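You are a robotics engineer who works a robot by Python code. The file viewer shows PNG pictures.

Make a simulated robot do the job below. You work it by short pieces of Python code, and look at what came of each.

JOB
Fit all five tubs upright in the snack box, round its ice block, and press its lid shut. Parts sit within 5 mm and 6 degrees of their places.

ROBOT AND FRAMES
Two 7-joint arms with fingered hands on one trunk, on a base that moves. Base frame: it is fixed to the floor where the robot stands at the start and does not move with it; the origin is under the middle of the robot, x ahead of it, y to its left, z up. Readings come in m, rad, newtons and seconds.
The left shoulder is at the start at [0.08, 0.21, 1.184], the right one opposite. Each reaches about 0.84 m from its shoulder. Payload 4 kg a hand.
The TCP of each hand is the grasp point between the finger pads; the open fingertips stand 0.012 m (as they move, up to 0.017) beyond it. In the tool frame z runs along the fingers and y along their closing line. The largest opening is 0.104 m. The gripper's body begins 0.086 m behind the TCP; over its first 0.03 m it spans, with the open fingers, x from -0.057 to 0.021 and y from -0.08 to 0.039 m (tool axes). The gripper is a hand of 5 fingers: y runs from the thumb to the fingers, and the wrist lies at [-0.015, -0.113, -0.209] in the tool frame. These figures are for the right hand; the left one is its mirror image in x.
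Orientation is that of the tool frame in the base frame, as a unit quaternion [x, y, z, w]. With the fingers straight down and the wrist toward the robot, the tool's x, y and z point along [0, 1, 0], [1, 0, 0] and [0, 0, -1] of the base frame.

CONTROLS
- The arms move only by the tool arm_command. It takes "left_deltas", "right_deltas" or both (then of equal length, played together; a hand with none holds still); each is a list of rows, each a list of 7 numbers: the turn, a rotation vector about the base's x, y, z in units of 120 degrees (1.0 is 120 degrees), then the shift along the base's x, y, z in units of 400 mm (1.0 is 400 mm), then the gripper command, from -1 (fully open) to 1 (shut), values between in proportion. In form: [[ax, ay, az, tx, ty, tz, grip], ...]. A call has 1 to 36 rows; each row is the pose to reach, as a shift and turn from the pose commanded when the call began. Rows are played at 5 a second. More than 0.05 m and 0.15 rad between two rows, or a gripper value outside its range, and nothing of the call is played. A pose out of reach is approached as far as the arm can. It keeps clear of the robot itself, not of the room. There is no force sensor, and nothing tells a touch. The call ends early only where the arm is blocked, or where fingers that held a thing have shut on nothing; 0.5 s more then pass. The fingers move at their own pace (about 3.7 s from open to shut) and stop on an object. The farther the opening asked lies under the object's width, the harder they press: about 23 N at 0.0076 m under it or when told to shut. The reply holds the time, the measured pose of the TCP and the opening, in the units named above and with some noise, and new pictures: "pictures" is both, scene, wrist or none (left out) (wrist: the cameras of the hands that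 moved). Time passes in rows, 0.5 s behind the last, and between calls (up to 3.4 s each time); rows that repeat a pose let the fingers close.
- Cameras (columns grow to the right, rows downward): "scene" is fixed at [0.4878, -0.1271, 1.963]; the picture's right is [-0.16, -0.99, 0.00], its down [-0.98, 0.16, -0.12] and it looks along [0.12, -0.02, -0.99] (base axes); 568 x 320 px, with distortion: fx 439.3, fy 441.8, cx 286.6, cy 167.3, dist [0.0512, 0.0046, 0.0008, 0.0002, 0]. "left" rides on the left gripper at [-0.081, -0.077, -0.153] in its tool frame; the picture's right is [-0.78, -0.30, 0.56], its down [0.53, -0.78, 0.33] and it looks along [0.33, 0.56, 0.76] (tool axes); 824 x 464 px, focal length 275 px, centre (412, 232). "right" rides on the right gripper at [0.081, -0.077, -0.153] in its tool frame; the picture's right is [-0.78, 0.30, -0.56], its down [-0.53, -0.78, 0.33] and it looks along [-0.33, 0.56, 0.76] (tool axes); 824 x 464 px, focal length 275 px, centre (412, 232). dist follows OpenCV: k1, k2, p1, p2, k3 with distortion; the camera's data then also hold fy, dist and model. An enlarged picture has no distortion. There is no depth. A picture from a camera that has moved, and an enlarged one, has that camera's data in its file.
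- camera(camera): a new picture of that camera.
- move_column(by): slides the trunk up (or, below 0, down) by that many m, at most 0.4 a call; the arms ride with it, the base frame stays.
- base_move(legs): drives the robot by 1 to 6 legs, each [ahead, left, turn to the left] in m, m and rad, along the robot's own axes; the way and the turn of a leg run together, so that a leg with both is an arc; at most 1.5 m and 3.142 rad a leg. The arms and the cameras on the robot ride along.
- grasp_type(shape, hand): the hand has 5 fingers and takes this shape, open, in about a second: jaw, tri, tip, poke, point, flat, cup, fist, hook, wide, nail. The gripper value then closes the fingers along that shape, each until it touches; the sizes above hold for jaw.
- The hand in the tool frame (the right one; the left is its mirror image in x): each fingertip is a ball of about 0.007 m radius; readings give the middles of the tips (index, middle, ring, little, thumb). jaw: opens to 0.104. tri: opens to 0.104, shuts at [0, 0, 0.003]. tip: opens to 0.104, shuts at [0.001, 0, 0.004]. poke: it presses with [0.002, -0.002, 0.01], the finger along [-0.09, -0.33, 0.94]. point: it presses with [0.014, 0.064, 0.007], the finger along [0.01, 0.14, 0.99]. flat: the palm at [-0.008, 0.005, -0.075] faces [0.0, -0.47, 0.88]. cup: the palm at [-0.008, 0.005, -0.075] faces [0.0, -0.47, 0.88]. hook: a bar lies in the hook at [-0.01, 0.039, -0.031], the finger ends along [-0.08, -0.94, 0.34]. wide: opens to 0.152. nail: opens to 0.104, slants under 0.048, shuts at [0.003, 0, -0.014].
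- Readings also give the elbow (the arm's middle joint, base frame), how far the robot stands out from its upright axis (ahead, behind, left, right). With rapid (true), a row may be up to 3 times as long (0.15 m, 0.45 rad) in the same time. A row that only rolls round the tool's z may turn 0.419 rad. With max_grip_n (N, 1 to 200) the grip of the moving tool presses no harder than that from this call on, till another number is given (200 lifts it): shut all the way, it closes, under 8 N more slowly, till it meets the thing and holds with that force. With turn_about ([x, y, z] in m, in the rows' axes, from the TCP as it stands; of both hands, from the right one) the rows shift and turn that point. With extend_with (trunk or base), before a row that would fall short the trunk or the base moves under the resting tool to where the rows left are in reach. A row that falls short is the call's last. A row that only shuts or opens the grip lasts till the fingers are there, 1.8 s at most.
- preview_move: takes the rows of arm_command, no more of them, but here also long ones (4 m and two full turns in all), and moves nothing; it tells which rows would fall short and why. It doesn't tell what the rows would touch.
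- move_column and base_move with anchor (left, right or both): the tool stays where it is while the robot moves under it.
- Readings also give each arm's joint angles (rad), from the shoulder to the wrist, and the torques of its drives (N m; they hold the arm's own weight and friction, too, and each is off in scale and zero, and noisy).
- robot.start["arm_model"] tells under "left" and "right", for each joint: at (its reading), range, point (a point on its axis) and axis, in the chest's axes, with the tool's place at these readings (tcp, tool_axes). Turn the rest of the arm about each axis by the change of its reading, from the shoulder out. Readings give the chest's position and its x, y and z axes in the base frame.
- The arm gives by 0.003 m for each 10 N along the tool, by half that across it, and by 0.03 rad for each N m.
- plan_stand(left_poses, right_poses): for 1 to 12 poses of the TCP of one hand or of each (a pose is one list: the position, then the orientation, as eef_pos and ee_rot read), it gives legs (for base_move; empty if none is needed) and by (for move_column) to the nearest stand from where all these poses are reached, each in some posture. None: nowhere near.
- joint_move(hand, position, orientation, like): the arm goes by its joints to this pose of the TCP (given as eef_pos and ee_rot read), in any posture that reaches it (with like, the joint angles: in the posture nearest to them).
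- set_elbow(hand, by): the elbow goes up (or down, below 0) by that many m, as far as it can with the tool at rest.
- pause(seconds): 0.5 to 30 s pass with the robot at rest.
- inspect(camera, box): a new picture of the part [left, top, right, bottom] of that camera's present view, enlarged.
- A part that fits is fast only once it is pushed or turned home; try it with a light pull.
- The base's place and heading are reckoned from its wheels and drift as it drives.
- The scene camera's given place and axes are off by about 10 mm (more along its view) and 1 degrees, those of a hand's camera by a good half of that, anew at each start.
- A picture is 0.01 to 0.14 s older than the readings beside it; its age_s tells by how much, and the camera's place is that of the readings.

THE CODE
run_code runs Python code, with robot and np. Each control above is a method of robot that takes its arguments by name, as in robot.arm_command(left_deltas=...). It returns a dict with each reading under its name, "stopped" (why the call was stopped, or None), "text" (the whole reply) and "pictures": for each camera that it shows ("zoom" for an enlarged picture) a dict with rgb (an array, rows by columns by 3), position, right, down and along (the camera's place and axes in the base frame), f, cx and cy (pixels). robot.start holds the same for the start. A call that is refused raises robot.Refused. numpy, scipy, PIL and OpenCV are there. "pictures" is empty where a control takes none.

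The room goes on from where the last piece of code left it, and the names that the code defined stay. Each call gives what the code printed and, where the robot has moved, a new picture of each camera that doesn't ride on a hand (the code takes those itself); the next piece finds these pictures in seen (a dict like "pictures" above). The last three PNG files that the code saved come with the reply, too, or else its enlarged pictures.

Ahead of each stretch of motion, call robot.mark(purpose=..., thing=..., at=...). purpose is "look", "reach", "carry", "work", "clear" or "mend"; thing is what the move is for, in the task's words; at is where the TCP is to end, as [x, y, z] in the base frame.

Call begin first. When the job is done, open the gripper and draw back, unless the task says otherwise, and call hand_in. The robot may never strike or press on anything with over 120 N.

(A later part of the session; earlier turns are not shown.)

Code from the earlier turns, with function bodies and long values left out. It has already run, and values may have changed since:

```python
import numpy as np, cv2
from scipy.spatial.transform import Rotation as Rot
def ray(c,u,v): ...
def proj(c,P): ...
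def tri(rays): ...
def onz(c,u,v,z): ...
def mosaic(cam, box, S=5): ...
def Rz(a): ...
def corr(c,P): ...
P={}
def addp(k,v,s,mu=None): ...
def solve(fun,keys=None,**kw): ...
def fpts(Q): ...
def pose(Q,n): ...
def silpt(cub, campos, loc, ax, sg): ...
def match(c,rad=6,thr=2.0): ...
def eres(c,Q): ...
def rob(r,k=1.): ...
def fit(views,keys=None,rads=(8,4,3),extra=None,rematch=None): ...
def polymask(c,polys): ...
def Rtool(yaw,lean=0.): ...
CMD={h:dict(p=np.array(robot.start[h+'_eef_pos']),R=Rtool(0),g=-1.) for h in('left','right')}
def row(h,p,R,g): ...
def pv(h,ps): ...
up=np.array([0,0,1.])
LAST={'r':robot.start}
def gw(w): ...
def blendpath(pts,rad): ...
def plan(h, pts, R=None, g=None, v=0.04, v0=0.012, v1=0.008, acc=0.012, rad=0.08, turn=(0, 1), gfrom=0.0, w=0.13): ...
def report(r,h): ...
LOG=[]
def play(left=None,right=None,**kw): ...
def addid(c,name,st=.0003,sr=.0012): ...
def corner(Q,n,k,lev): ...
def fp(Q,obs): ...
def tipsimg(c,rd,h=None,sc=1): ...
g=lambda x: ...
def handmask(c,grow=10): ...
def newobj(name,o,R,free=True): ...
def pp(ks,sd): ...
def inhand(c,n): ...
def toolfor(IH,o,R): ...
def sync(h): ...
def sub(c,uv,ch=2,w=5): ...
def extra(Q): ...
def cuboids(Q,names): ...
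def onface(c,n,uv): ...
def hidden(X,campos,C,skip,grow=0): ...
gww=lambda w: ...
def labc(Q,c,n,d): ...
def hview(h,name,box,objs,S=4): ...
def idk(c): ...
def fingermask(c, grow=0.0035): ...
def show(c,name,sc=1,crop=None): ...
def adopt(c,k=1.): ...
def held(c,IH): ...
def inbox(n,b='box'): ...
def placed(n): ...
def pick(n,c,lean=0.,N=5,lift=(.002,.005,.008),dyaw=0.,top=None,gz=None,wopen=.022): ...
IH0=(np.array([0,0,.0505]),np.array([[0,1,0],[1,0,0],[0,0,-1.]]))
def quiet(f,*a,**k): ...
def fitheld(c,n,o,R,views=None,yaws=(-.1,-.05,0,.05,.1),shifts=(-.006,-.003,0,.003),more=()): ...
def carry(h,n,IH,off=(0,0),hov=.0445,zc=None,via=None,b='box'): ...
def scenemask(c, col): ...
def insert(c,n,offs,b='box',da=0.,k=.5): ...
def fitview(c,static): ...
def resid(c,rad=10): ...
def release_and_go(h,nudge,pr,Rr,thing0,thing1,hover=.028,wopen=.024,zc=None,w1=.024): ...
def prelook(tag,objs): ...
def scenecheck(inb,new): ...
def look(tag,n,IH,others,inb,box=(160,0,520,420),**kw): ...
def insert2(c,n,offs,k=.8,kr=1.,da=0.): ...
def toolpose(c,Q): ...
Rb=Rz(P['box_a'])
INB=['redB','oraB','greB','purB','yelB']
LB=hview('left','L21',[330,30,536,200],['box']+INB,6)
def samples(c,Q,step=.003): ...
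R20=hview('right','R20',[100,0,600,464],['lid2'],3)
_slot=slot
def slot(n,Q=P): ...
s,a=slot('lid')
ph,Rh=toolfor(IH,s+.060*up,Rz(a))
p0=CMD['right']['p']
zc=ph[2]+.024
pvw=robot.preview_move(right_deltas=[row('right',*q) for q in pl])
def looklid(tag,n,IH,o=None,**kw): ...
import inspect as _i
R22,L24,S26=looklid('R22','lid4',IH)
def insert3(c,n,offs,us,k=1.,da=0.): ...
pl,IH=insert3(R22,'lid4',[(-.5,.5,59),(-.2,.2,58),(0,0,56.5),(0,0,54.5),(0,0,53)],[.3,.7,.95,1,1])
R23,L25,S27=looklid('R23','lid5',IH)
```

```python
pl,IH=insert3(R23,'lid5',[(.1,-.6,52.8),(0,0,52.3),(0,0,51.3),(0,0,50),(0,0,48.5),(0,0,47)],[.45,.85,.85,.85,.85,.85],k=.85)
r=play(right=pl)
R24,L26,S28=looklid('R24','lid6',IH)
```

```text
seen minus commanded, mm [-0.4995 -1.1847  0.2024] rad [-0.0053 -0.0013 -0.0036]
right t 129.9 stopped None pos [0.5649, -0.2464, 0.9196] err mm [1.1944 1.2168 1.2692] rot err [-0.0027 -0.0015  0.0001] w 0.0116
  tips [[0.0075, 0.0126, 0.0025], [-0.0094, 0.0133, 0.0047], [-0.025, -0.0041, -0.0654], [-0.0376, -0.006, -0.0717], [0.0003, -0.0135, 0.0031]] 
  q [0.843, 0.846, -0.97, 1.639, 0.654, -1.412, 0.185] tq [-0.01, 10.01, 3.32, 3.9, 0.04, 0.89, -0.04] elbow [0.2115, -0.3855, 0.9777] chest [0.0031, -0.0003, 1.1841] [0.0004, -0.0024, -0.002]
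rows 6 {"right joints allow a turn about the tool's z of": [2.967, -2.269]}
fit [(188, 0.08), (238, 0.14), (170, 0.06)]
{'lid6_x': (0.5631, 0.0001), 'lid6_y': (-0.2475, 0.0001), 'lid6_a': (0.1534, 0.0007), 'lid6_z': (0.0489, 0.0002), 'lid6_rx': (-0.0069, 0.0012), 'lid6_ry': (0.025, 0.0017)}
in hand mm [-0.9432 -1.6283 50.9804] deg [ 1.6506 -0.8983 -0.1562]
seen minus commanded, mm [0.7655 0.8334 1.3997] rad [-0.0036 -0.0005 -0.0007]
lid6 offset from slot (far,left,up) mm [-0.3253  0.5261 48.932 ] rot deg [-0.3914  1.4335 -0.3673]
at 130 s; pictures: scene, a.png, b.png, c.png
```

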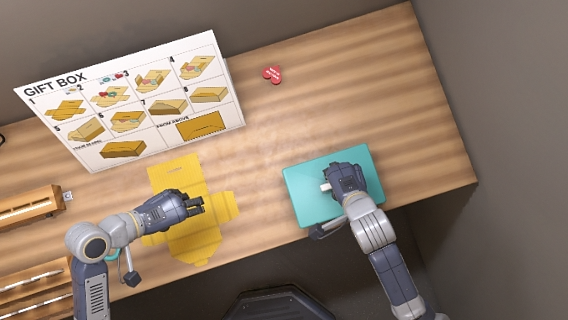

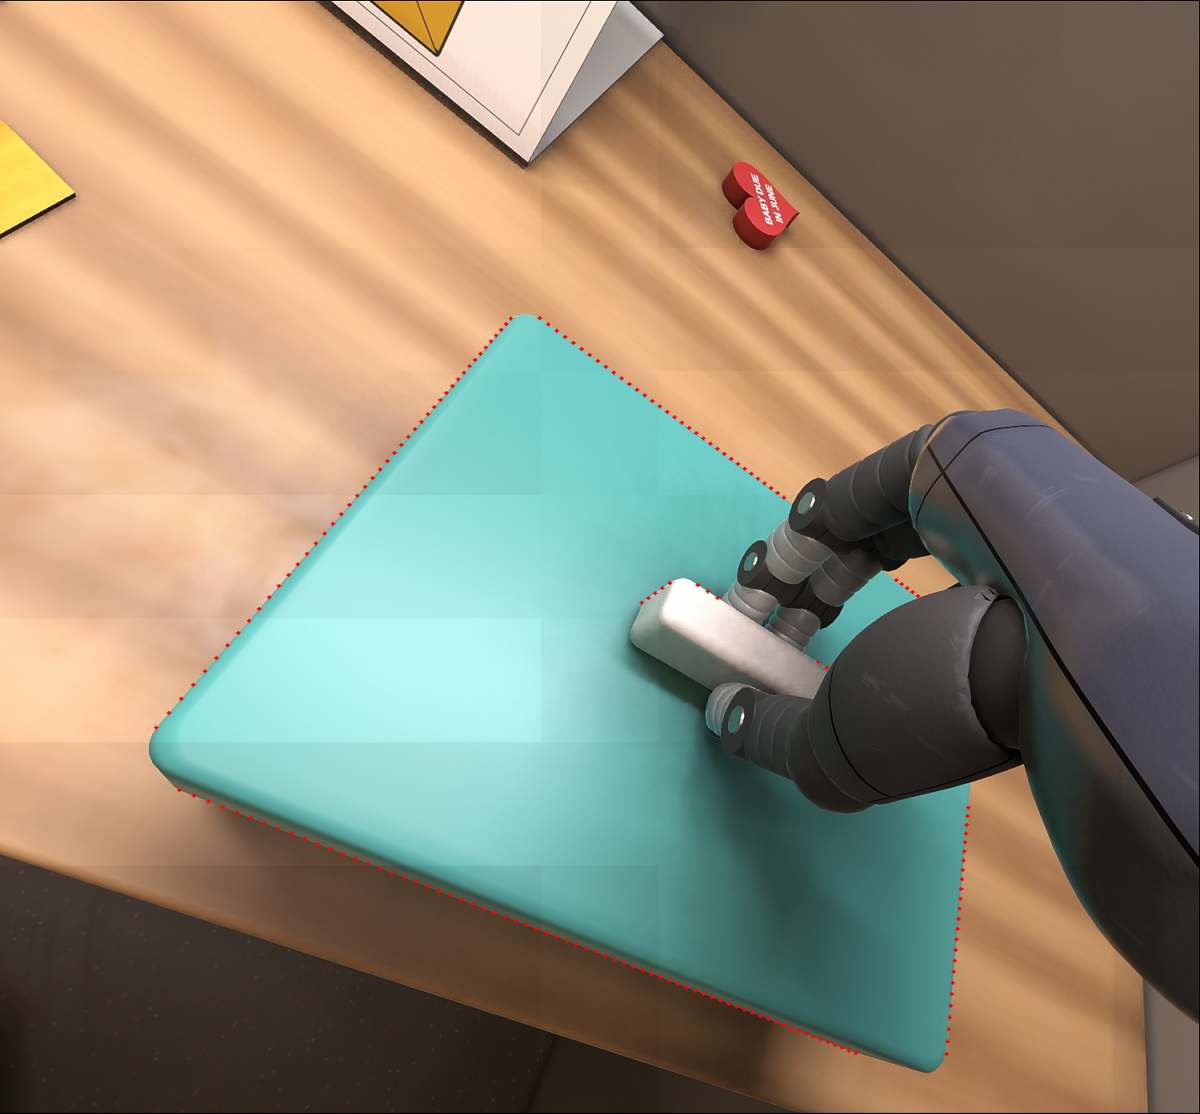

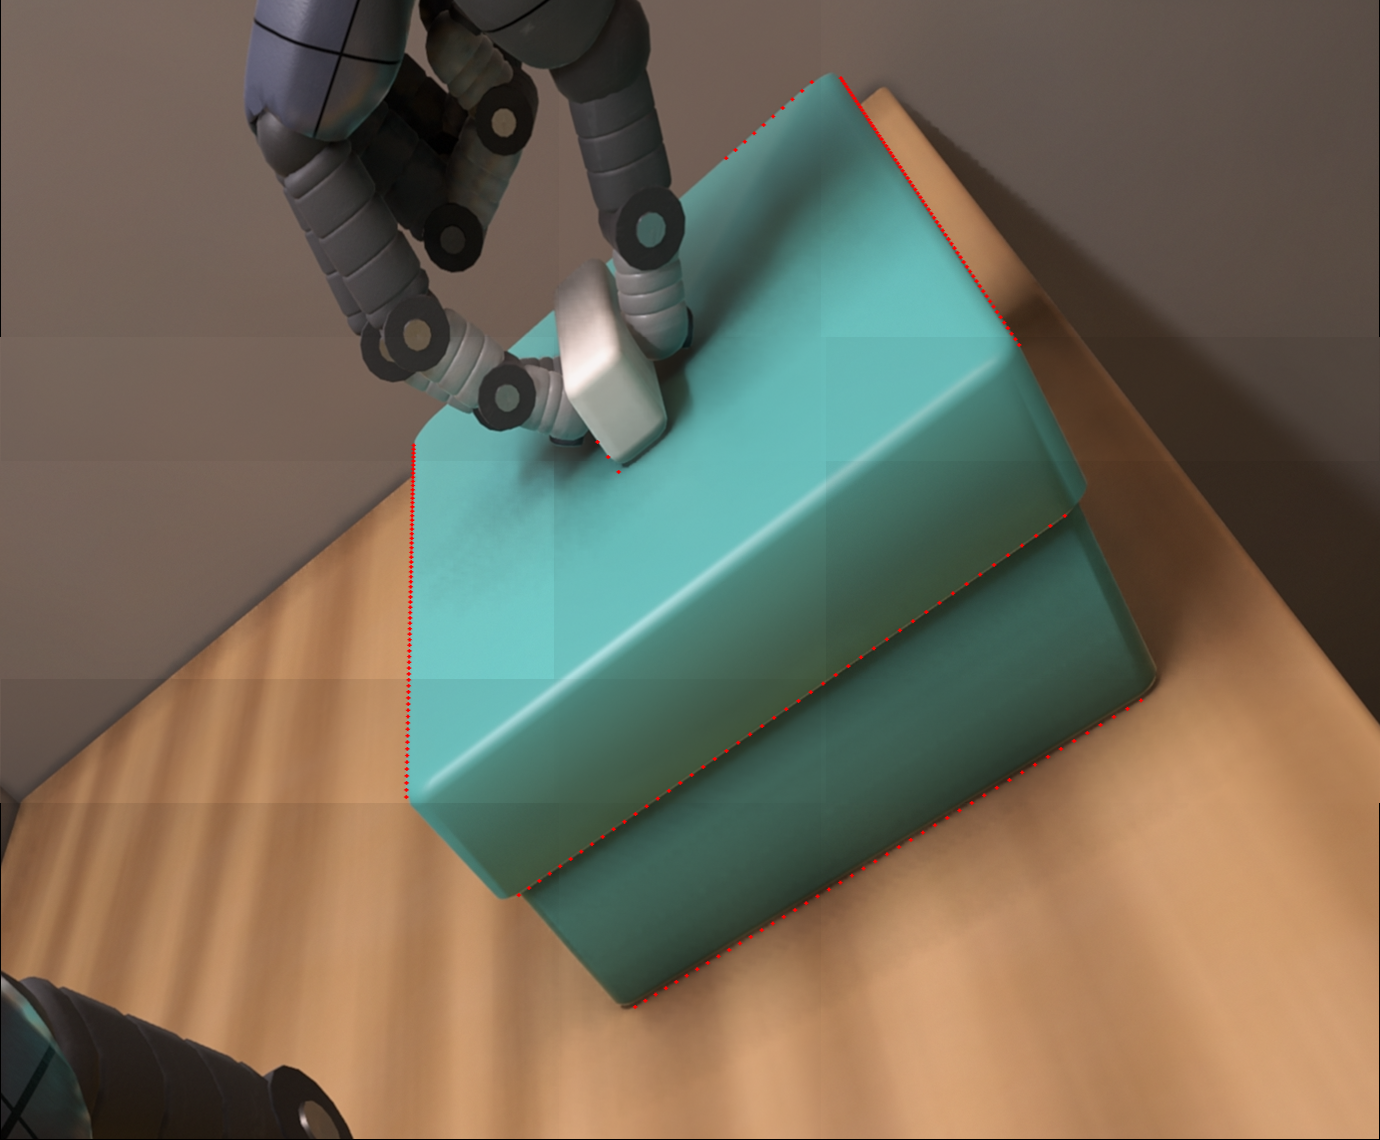

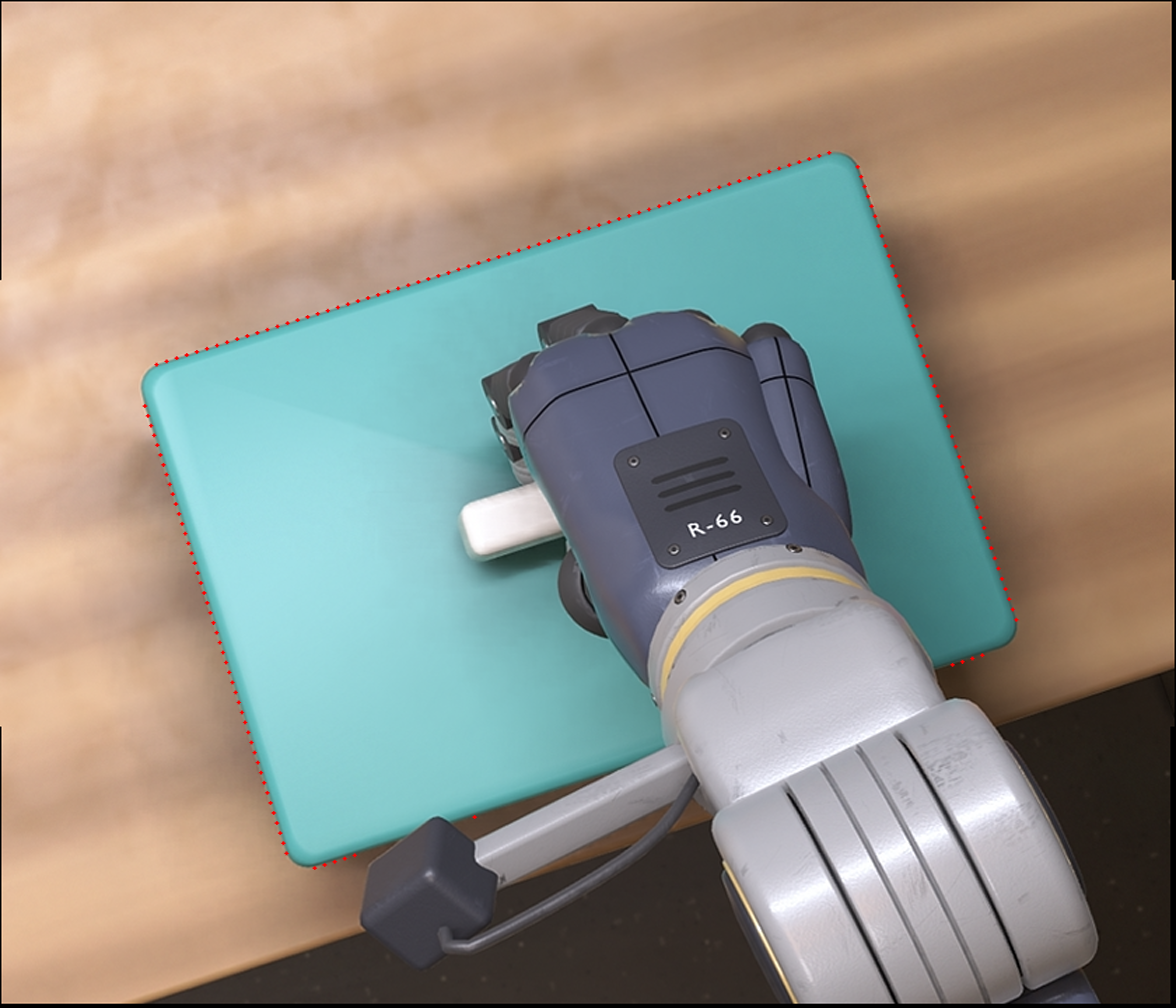

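```python
c0=dict(CMD['right'])
def rel(f,l,z,rx=0,ry=0,rz=0,g=1.,c=None):
    c=c or CMD['right']
    return (c['p']+Rb@np.array([f,l,z])/1000, Rot.from_rotvec(Rb@np.radians([rx,ry,rz])).as_matrix()@c['R'], g)
pl=[rel(-.8,-.4,0,0,-.1,.25),rel(-1.4,-.6,-.4,0,-.2,.4),rel(-1.5,-.6,-1.4,0,-.2,.4),rel(-1.5,-.6,-2.6,0,-.2,.4),rel(-1.5,-.6,-3.8,0,-.2,.4)]
r=play(right=pl)
IH=inhand(R24,'lid6')
R25,L27,S29=looklid('R25','lid7',IH)
```

```text
right t 131.2 stopped None pos [0.5625, -0.2479, 0.9155] err mm [0.1798 0.5478 0.9692] rot err [0.0039 0.001  0.0003] w 0.0117
  tips [[0.0075, 0.0126, 0.0025], [-0.0087, 0.0129, 0.0042], [-0.025, -0.0041, -0.0654], [-0.0376, -0.006, -0.0717], [-0.0002, -0.0138, 0.0034]] 
  q [0.855, 0.831, -0.97, 1.639, 0.663, -1.401, 0.164] tq [-0.18, 10.5, 3.56, 3.63, 0.03, 0.94, 0.01] elbow [0.2044, -0.3847, 0.9719] chest [0.0031, -0.0003, 1.1841] [0.0004, -0.0024, -0.002]
rows 5 {"right joints allow a turn about the tool's z of": [2.967, -2.269]}
fit [(187, 0.06), (238, 0.15), (175, 0.11)]
{'lid7_x': (0.563, 0.0001), 'lid7_y': (-0.2476, 0.0001), 'lid7_a': (0.1562, 0.0007), 'lid7_z': (0.0449, 0.0002), 'lid7_rx': (0.0097, 0.0012), 'lid7_ry': (-0.0134, 0.0018)}
in hand mm [-0.5     0.0692 51.0896] deg [-0.4407 -0.4663  0.2065]
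seen minus commanded, mm [0.3393 0.384  1.2303] rad [0.0051 0.0024 0.0016]
lid7 offset from slot (far,left,up) mm [-0.5133  0.4466 44.866 ] rot deg [ 0.557  -0.7714 -0.208 ]
at 131 s; pictures: scene, a.png, b.png, c.png
```

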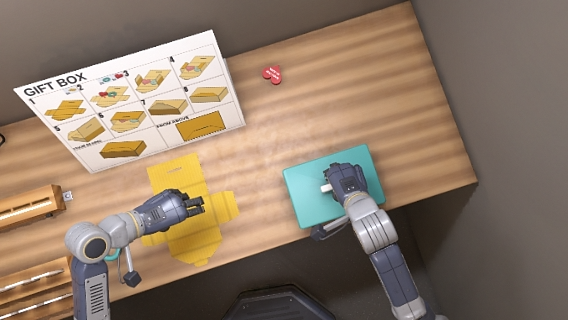

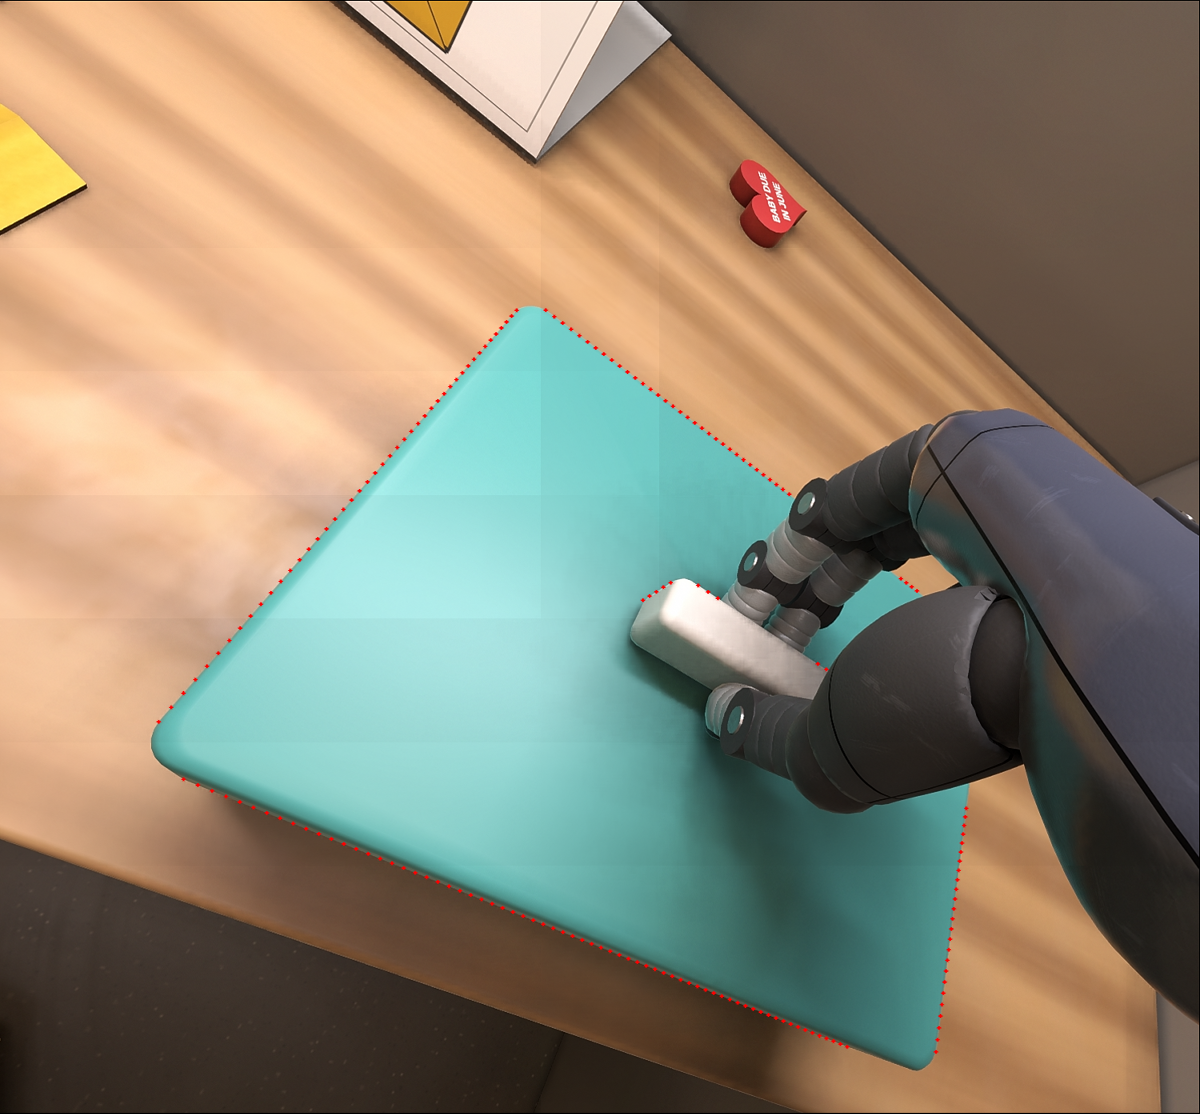

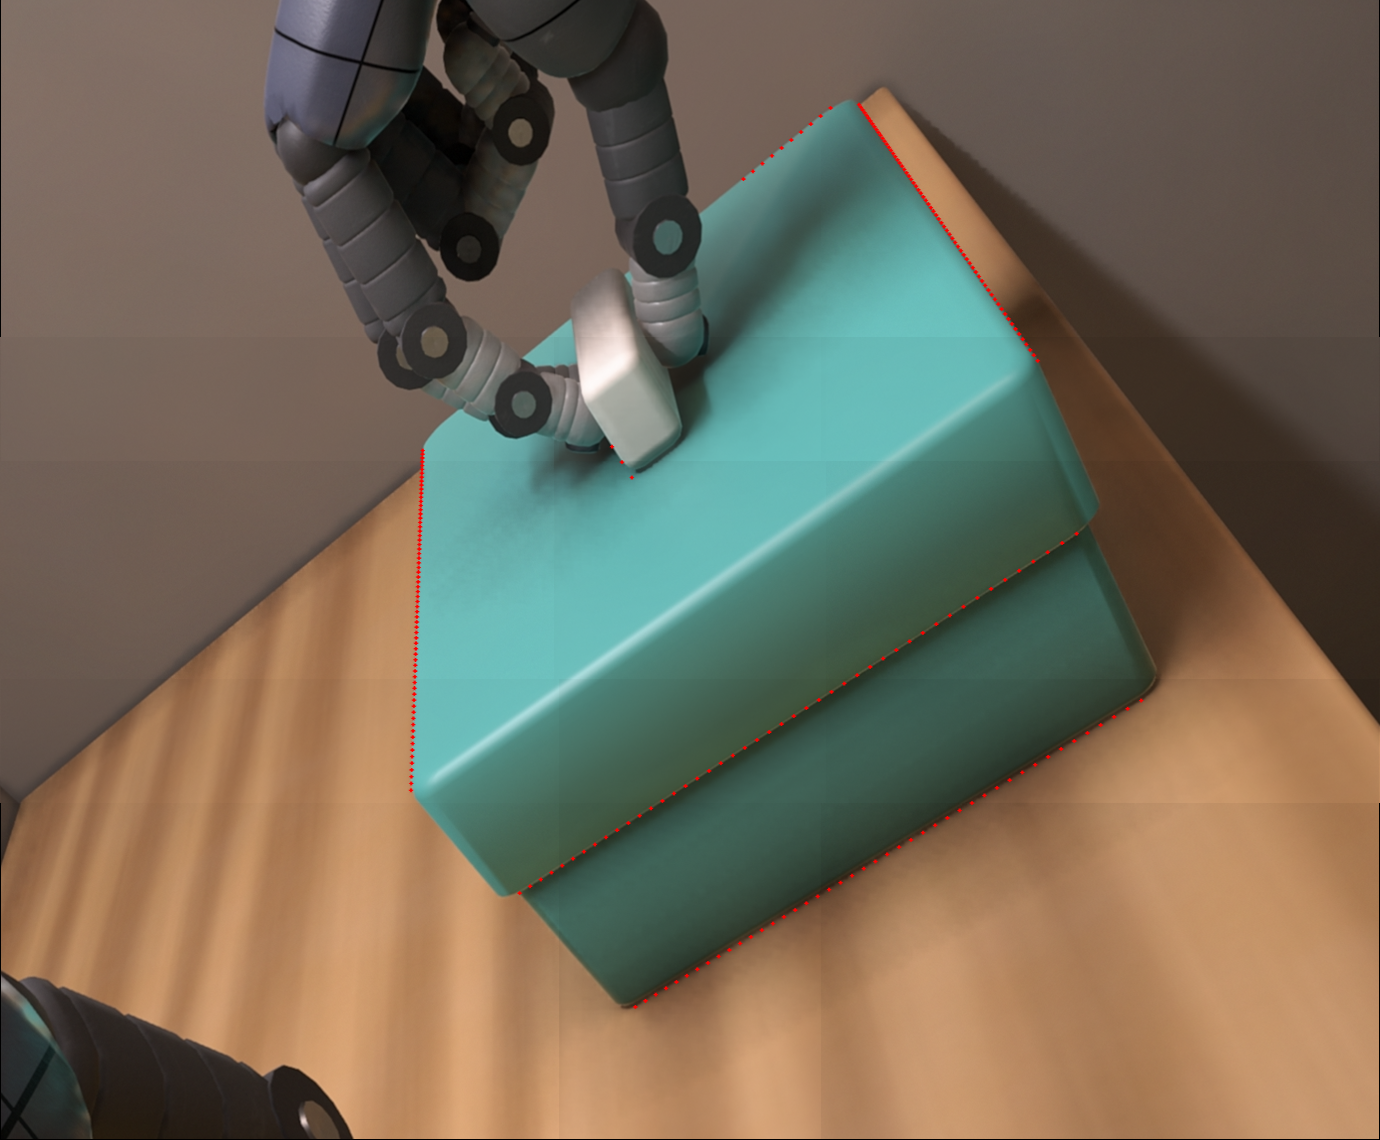

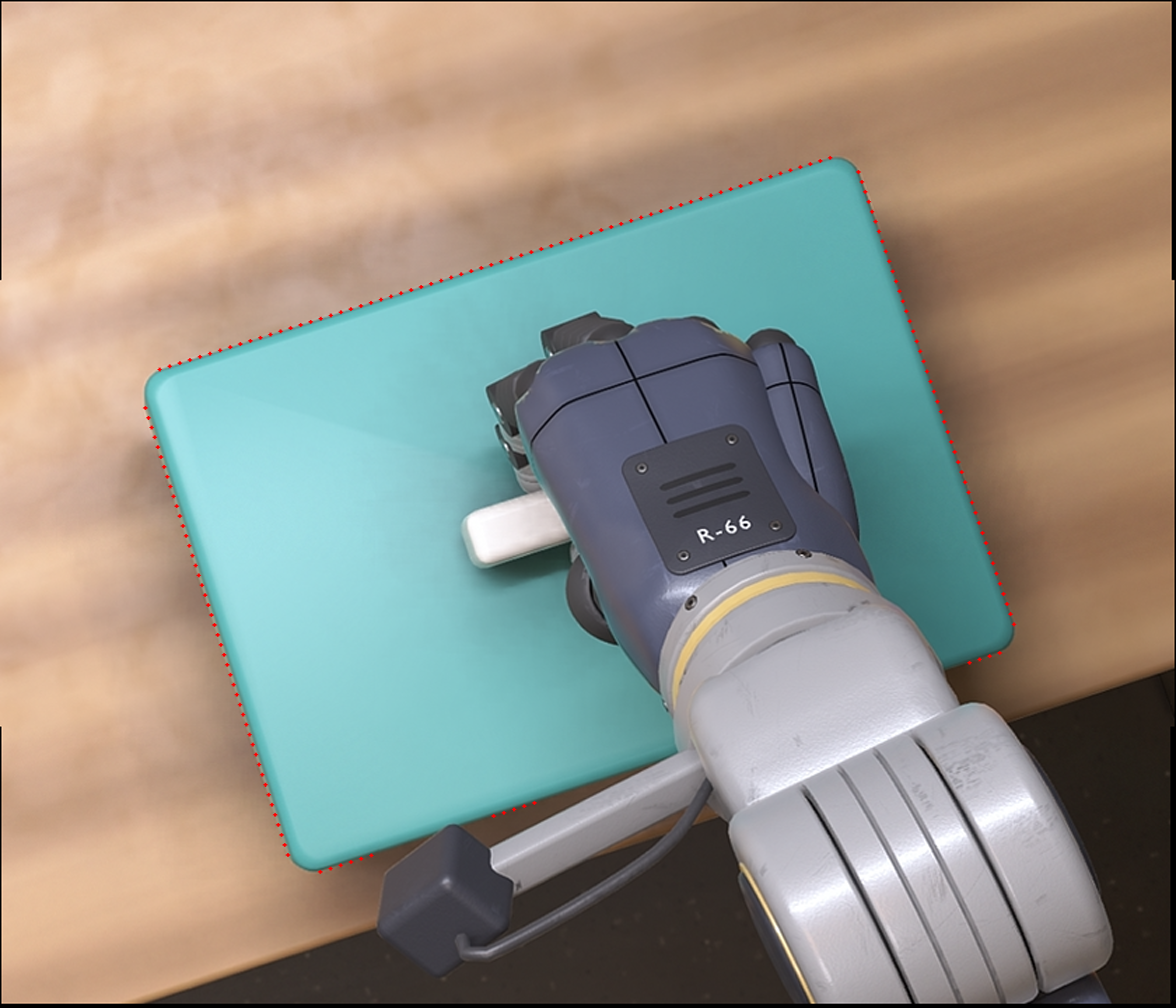

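```python
cpre=dict(CMD['right']); tq0=np.array(LAST['r'][[k for k in LAST['r'] if 'torque' in k and 'right' in k][0]])
pl=[rel(.4,0,-1.5),rel(.7,0,-3.5),rel(.7,0,-5.5),rel(.7,0,-8),rel(.7,0,-10.5),rel(.7,0,-13),rel(.7,0,-15)]
robot.mark(purpose='work',thing='lid',at=[float(x) for x in pl[-1][0]])
r=play(right=pl)
IH=inhand(R25,'lid7')
o7=pose(P,'lid7')
R26,L28,S30=looklid('R26','lid8',IH,o=(o7[0]-up*.004,Rb.copy() if False else Rz(slot('lid')[1])))
```

```text
right t 132.9 stopped None pos [0.5635, -0.2478, 0.9111] err mm [ 0.4888  0.5364 11.5692] rot err [ 0.0048 -0.0103  0.003 ] w 0.0117
  tips [[0.0075, 0.0126, 0.0025], [-0.0087, 0.0129, 0.0042], [-0.025, -0.0041, -0.0654], [-0.0376, -0.006, -0.0717], [-0.0002, -0.0138, 0.0034]] 
  q [0.853, 0.819, -0.972, 1.625, 0.653, -1.377, 0.152] tq [-0.6, 4.0, -1.26, -1.46, -0.2, -0.95, -0.3] elbow [0.2062, -0.3801, 0.9708] chest [-0.0, 0.0013, 1.1835] [0.0003, -0.0024, -0.002]
rows 7 {"right joints allow a turn about the tool's z of": [1.396, -2.269]}
fit [(188, 0.1), (235, 0.14), (180, 0.13)]
{'lid8_x': (0.5631, 0.0001), 'lid8_y': (-0.2477, 0.0001), 'lid8_a': (0.1553, 0.0007), 'lid8_z': (0.0433, 0.0002), 'lid8_rx': (-0.0037, 0.0012), 'lid8_ry': (-0.0002, 0.0018)}
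in hand mm [-1.0199 -1.3703 49.0254] deg [ 0.8634 -1.0634  0.307 ]
seen minus commanded, mm [ 0.6757  1.039  12.6074] rad [ 0.0036 -0.0074  0.0023]
lid8 offset from slot (far,left,up) mm [-0.3615  0.3341 43.2819] rot deg [-0.212  -0.0121 -0.2619]
at 133 s; pictures: scene, a.png, b.png, c.png
```

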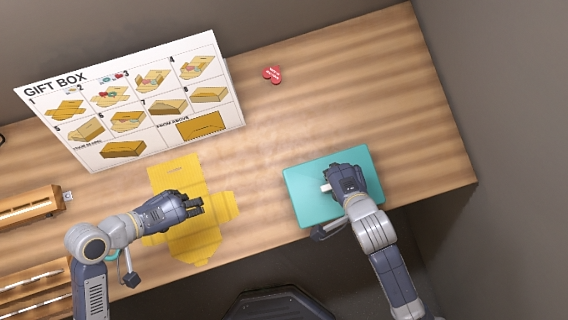

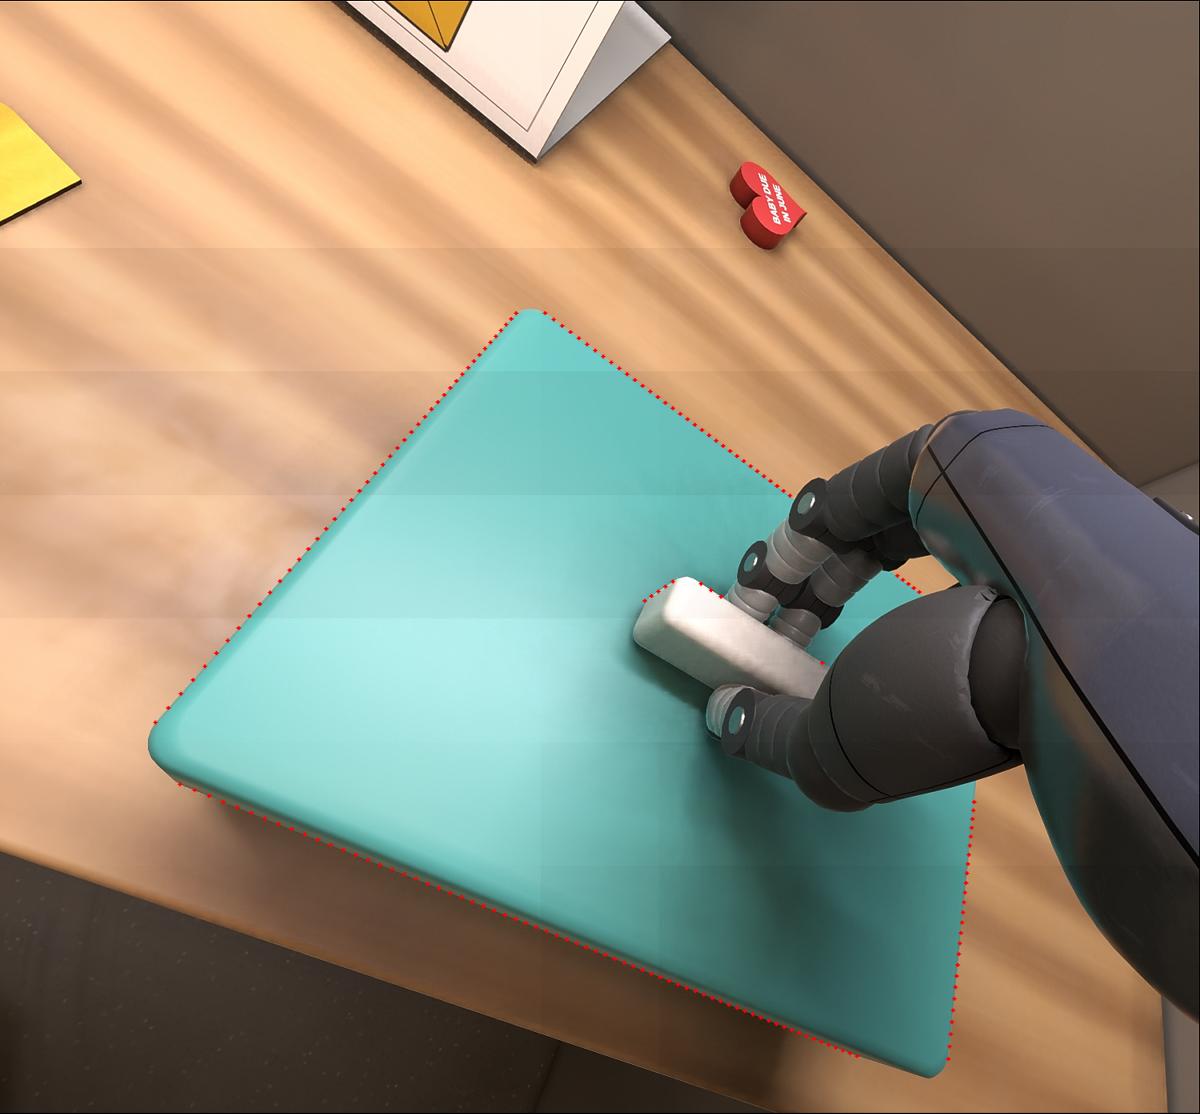

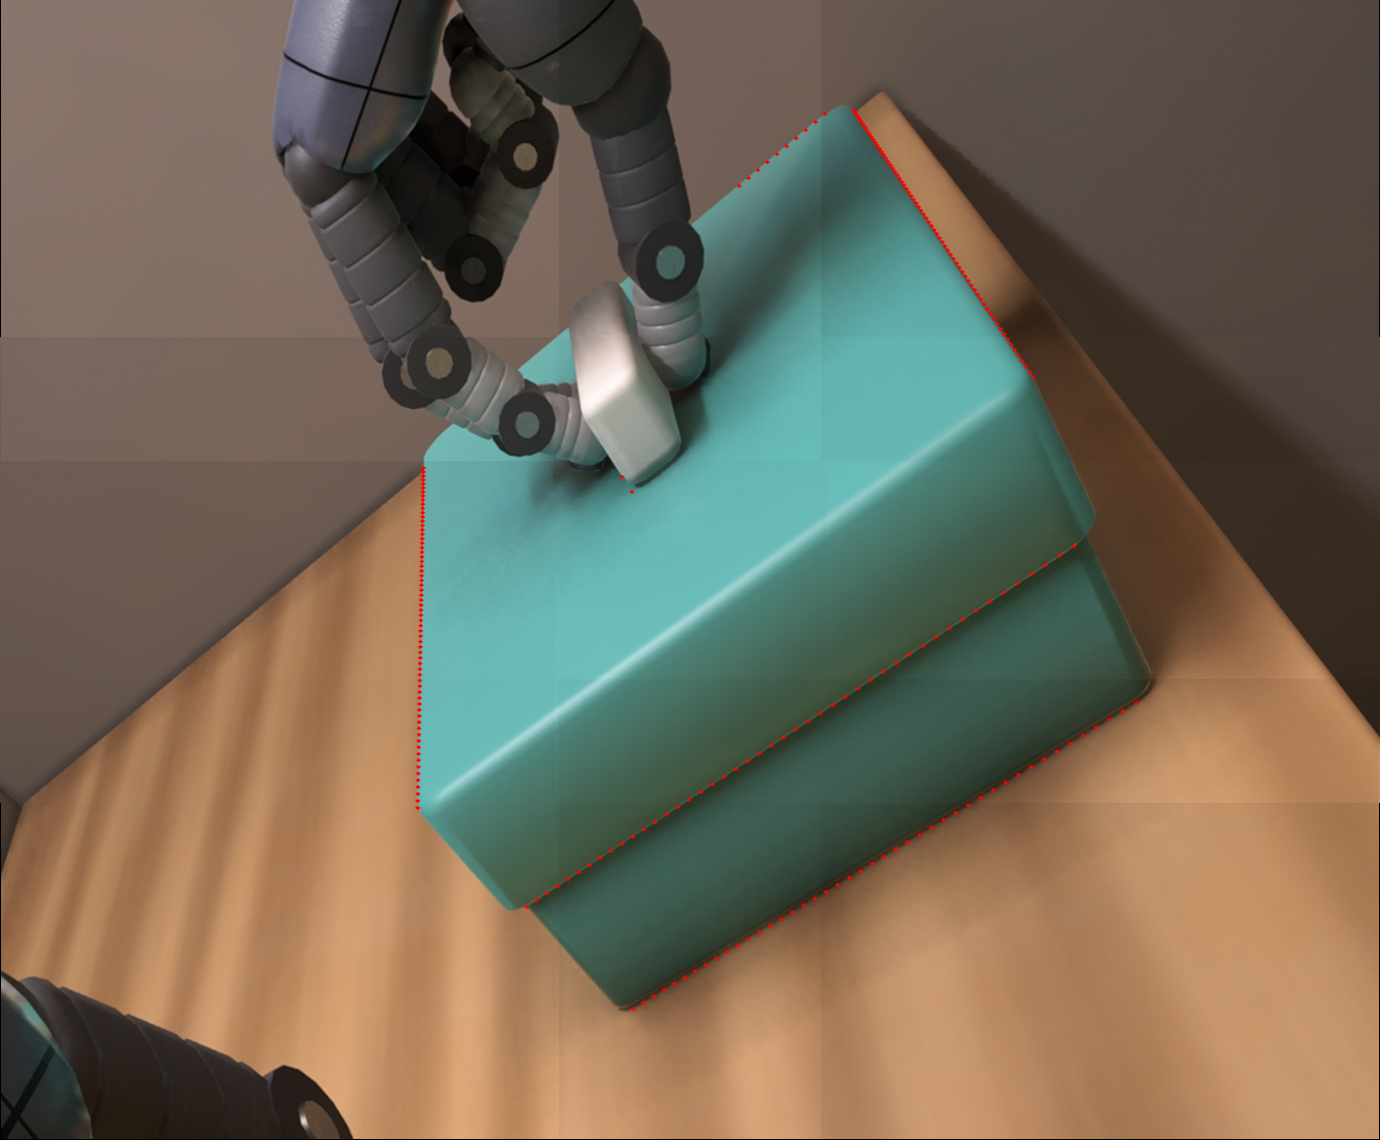

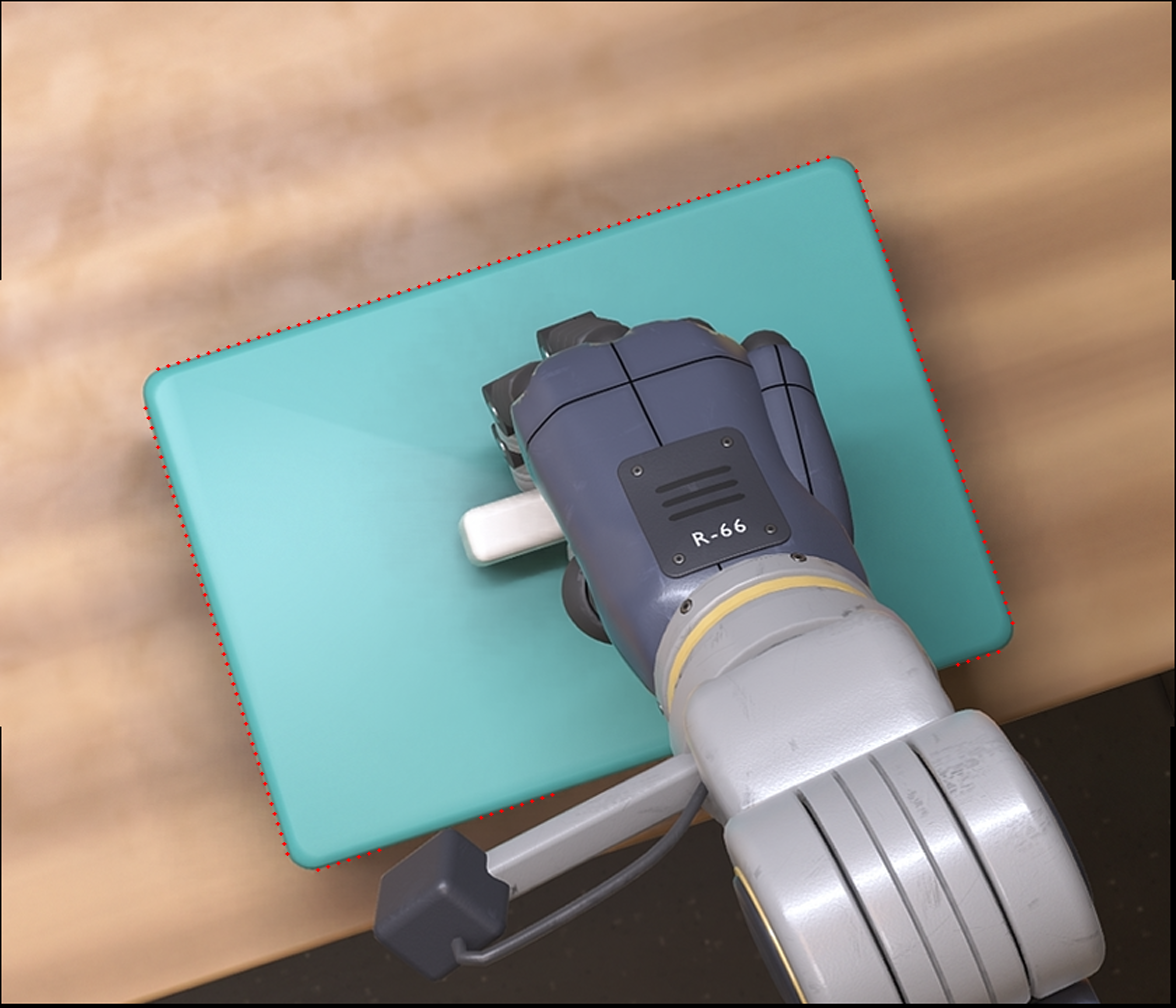

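```python
am=robot.start['arm_model']['right']
print(am if not isinstance(am,dict) else {k:(v if k!='joints' else len(v)) for k,v in am.items()})
print([k for k in LAST['r'] if k not in('text','pictures')])
print(LAST['r']['text'])
```

```text
{'at': [1.39312, 0.97354, -0.43459, 1.84499, 1.06517, -2.01359, -0.21398], 'range': [[-1.8675, 1.8675], [-1.15192, 2.16421], [-2.56563, 2.56563], [0.03491, 2.56563], [-2.86234, 2.86234], [-2.00713, 2.00713], [-3.00197, 3.00197]], 'point': [[0.0771, -0.2079, 0.0706], [0.0772, -0.208, 0.0006], [0.0905, -0.2813, -0.0498], [0.1114, -0.4439, -0.1826], [0.1485, -0.4441, -0.0918], [0.2391, -0.4829, 0.0868], [0.2814, -0.483, 0.0311]], 'axis': [[0.0023, -0.0017, -1.0], [-0.9842, -0.1768, -0.002], [0.1475, -0.8148, -0.5606], [-0.8518, -0.3928, 0.3468], [0.444, -0.1899, 0.8757], [-0.1692, -0.9775, -0.1261], [0.6048, -0.0019, -0.7964]], 'slides': [False, False, False, False, False, False, False], 'tcp': [0.3533, -0.4684, -0.122], 'tool_axes': [[0.0001, 1.0, -0.0024], [1.0, -0.0001, 0.0037], [0.0037, -0.0024, -1.0]]}
['stopped', 'time_s', 'left_eef_pos', 'left_ee_rot', 'left_gripper_width', 'left_shape', 'left_fingertips', 'left_joint angles', 'left_joint torques', 'left_elbow', 'right_eef_pos', 'right_ee_rot', 'right_gripper_width', 'right_shape', 'right_fingertips', 'right_joint angles', 'right_joint torques', 'right_elbow', "right joints allow a turn about the tool's z of", 'trunk travel left (down, up)', 'robot x, y, heading', 'stands out', 'chest position', 'chest axes']
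time_s: 132.9
left_eef_pos: [0.55, 0.1028, 0.925]
left_ee_rot: [0.979, 0.155, 0.02, 0.128]
left_gripper_width: 0.0404
left_shape: tri
left_fingertips: [[-0.0092, 0.0268, 0.0044], [0.0082, 0.027, 0.0046], [0.0248, -0.0072, -0.0555], [0.0364, -0.0083, -0.0614], [-0.0006, -0.0283, 0.0031]]
left_joint angles: [0.55, 0.82, -0.719, 1.344, 1.302, -1.438, -0.934]
left_joint torques: [-0.22, 9.31, 2.73, 4.37, 0.87, 0.55, -0.06]
left_elbow: [0.2512, 0.3318, 0.9651]
right_eef_pos: [0.5635, -0.2478, 0.9111]
right_ee_rot: [0.648, 0.762, 0.012, 0.0]
right_gripper_width: 0.0117
right_shape: tri
right_fingertips: [[0.0075, 0.0126, 0.0025], [-0.0087, 0.0129, 0.0042], [-0.025, -0.0041, -0.0654], [-0.0376, -0.006, -0.0717], [-0.0002, -0.0138, 0.0034]]
right_joint angles: [0.853, 0.819, -0.972, 1.625, 0.653, -1.377, 0.152]
right_joint torques: [-0.6, 4.0, -1.26, -1.46, -0.2, -0.95, -0.3]
right_elbow: [0.2062, -0.3801, 0.9708]
right joints allow a turn about the tool's z of: [1.396, -2.269]
trunk travel left (down, up): [-0.558, 0.282]
robot x, y, heading: [0.0003, -0.0024, -0.002]
stands out: [0.618, 0.27, 0.398, 0.451]
chest position: [-0.0, 0.0013, 1.1835]
chest axes: [[1.0, -0.0001, -0.0001], [0.0001, 1.0, -0.0009], [0.0001, 0.0009, 1.0]]
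at 133 s; pictures: none, as the robot has not moved
```

```python
def jac(q,h='right'):
    am=robot.start['arm_model'][h]; pts=np.array(am['point'],float); ax=np.array(am['axis'],float); t=np.array(am['tcp'],float)
    for i in range(7):
        Rm=Rot.from_rotvec(ax[i]*(q[i]-am['at'][i])).as_matrix()
        pts[i+1:]=(pts[i+1:]-pts[i])@Rm.T+pts[i]; ax[i+1:]=ax[i+1:]@Rm.T; t=Rm@(t-pts[i])+pts[i]
    return np.cross(ax,t-pts),t
free=np.mean([x['right_joint torques'] for x in LOG[-4:-1]],0)
def force(r):
    J,t=jac(r['right_joint angles']); d=np.array(r['right_joint torques'])-free
    w=1/np.array([.4,.4,.3,.3,.12,.12,.08])
    F=np.linalg.lstsq(J*w[:,None],d*w,rcond=None)[0]; print('force by hand N',F,'resid',d-J@F); return F
force(LAST['r'])
```

```text
force by hand N [  1.733    0.0357 -19.0957] resid [-0.1998  0.0496 -0.1982  0.1819 -0.0451  0.009  -0.1296]
at 133 s; pictures: none, as the robot has not moved
```

```python
pl=[rel(-.3,0,-3),rel(-.6,0,-6),rel(-.9,0,-9)]
r=play(right=pl); force(r)
IH=inhand(R26,'lid8')
R27,L29,S31=looklid('R27','lid9',IH,o=pose(P,'lid8'))
```

```text
right t 133.8 stopped None pos [0.5635, -0.2489, 0.9115] err mm [ 1.3773 -0.4203 20.9692] rot err [ 0.0022 -0.0133  0.0017] w 0.0131
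  tips [[0.0094, 0.0137, 0.0046], [-0.0085, 0.0146, 0.0034], [-0.025, -0.0041, -0.0654], [-0.0376, -0.006, -0.0717], [-0.0002, -0.0126, 0.0028]] 
  q [0.857, 0.81, -0.972, 1.623, 0.649, -1.368, 0.145] tq [-0.71, -0.57, -5.01, -4.37, -0.09, -2.26, -0.34] elbow [0.203, -0.3789, 0.9711] chest [-0.0026, 0.0026, 1.1842] [0.0004, -0.0024, -0.002]
rows 3 {"right joints allow a turn about the tool's z of": [1.396, -2.443]}
force by hand N [  2.1027   1.1115 -31.5292] resid [ 0.2356 -0.0604 -0.7327  0.5905 -0.1361  0.053  -0.088 ]
fit [(188, 0.08), (233, 0.12), (187, 0.14)]
{'lid9_x': (0.5633, 0.0001), 'lid9_y': (-0.248, 0.0001), 'lid9_a': (0.1554, 0.0007), 'lid9_z': (0.0421, 0.0002), 'lid9_rx': (-0.0014, 0.0012), 'lid9_ry': (-0.0009, 0.0018)}
in hand mm [-0.8894 -0.6867 48.4158] deg [ 1.1823 -0.9463  0.3353]
seen minus commanded, mm [ 0.8205  0.6134 19.8416] rad [ 0.0049 -0.0136  0.0029]
lid9 offset from slot (far,left,up) mm [-0.2081  0.0262 42.1393] rot deg [-0.0783 -0.0526 -0.2556]
at 134 s; pictures: scene, a.png, b.png, c.png
```

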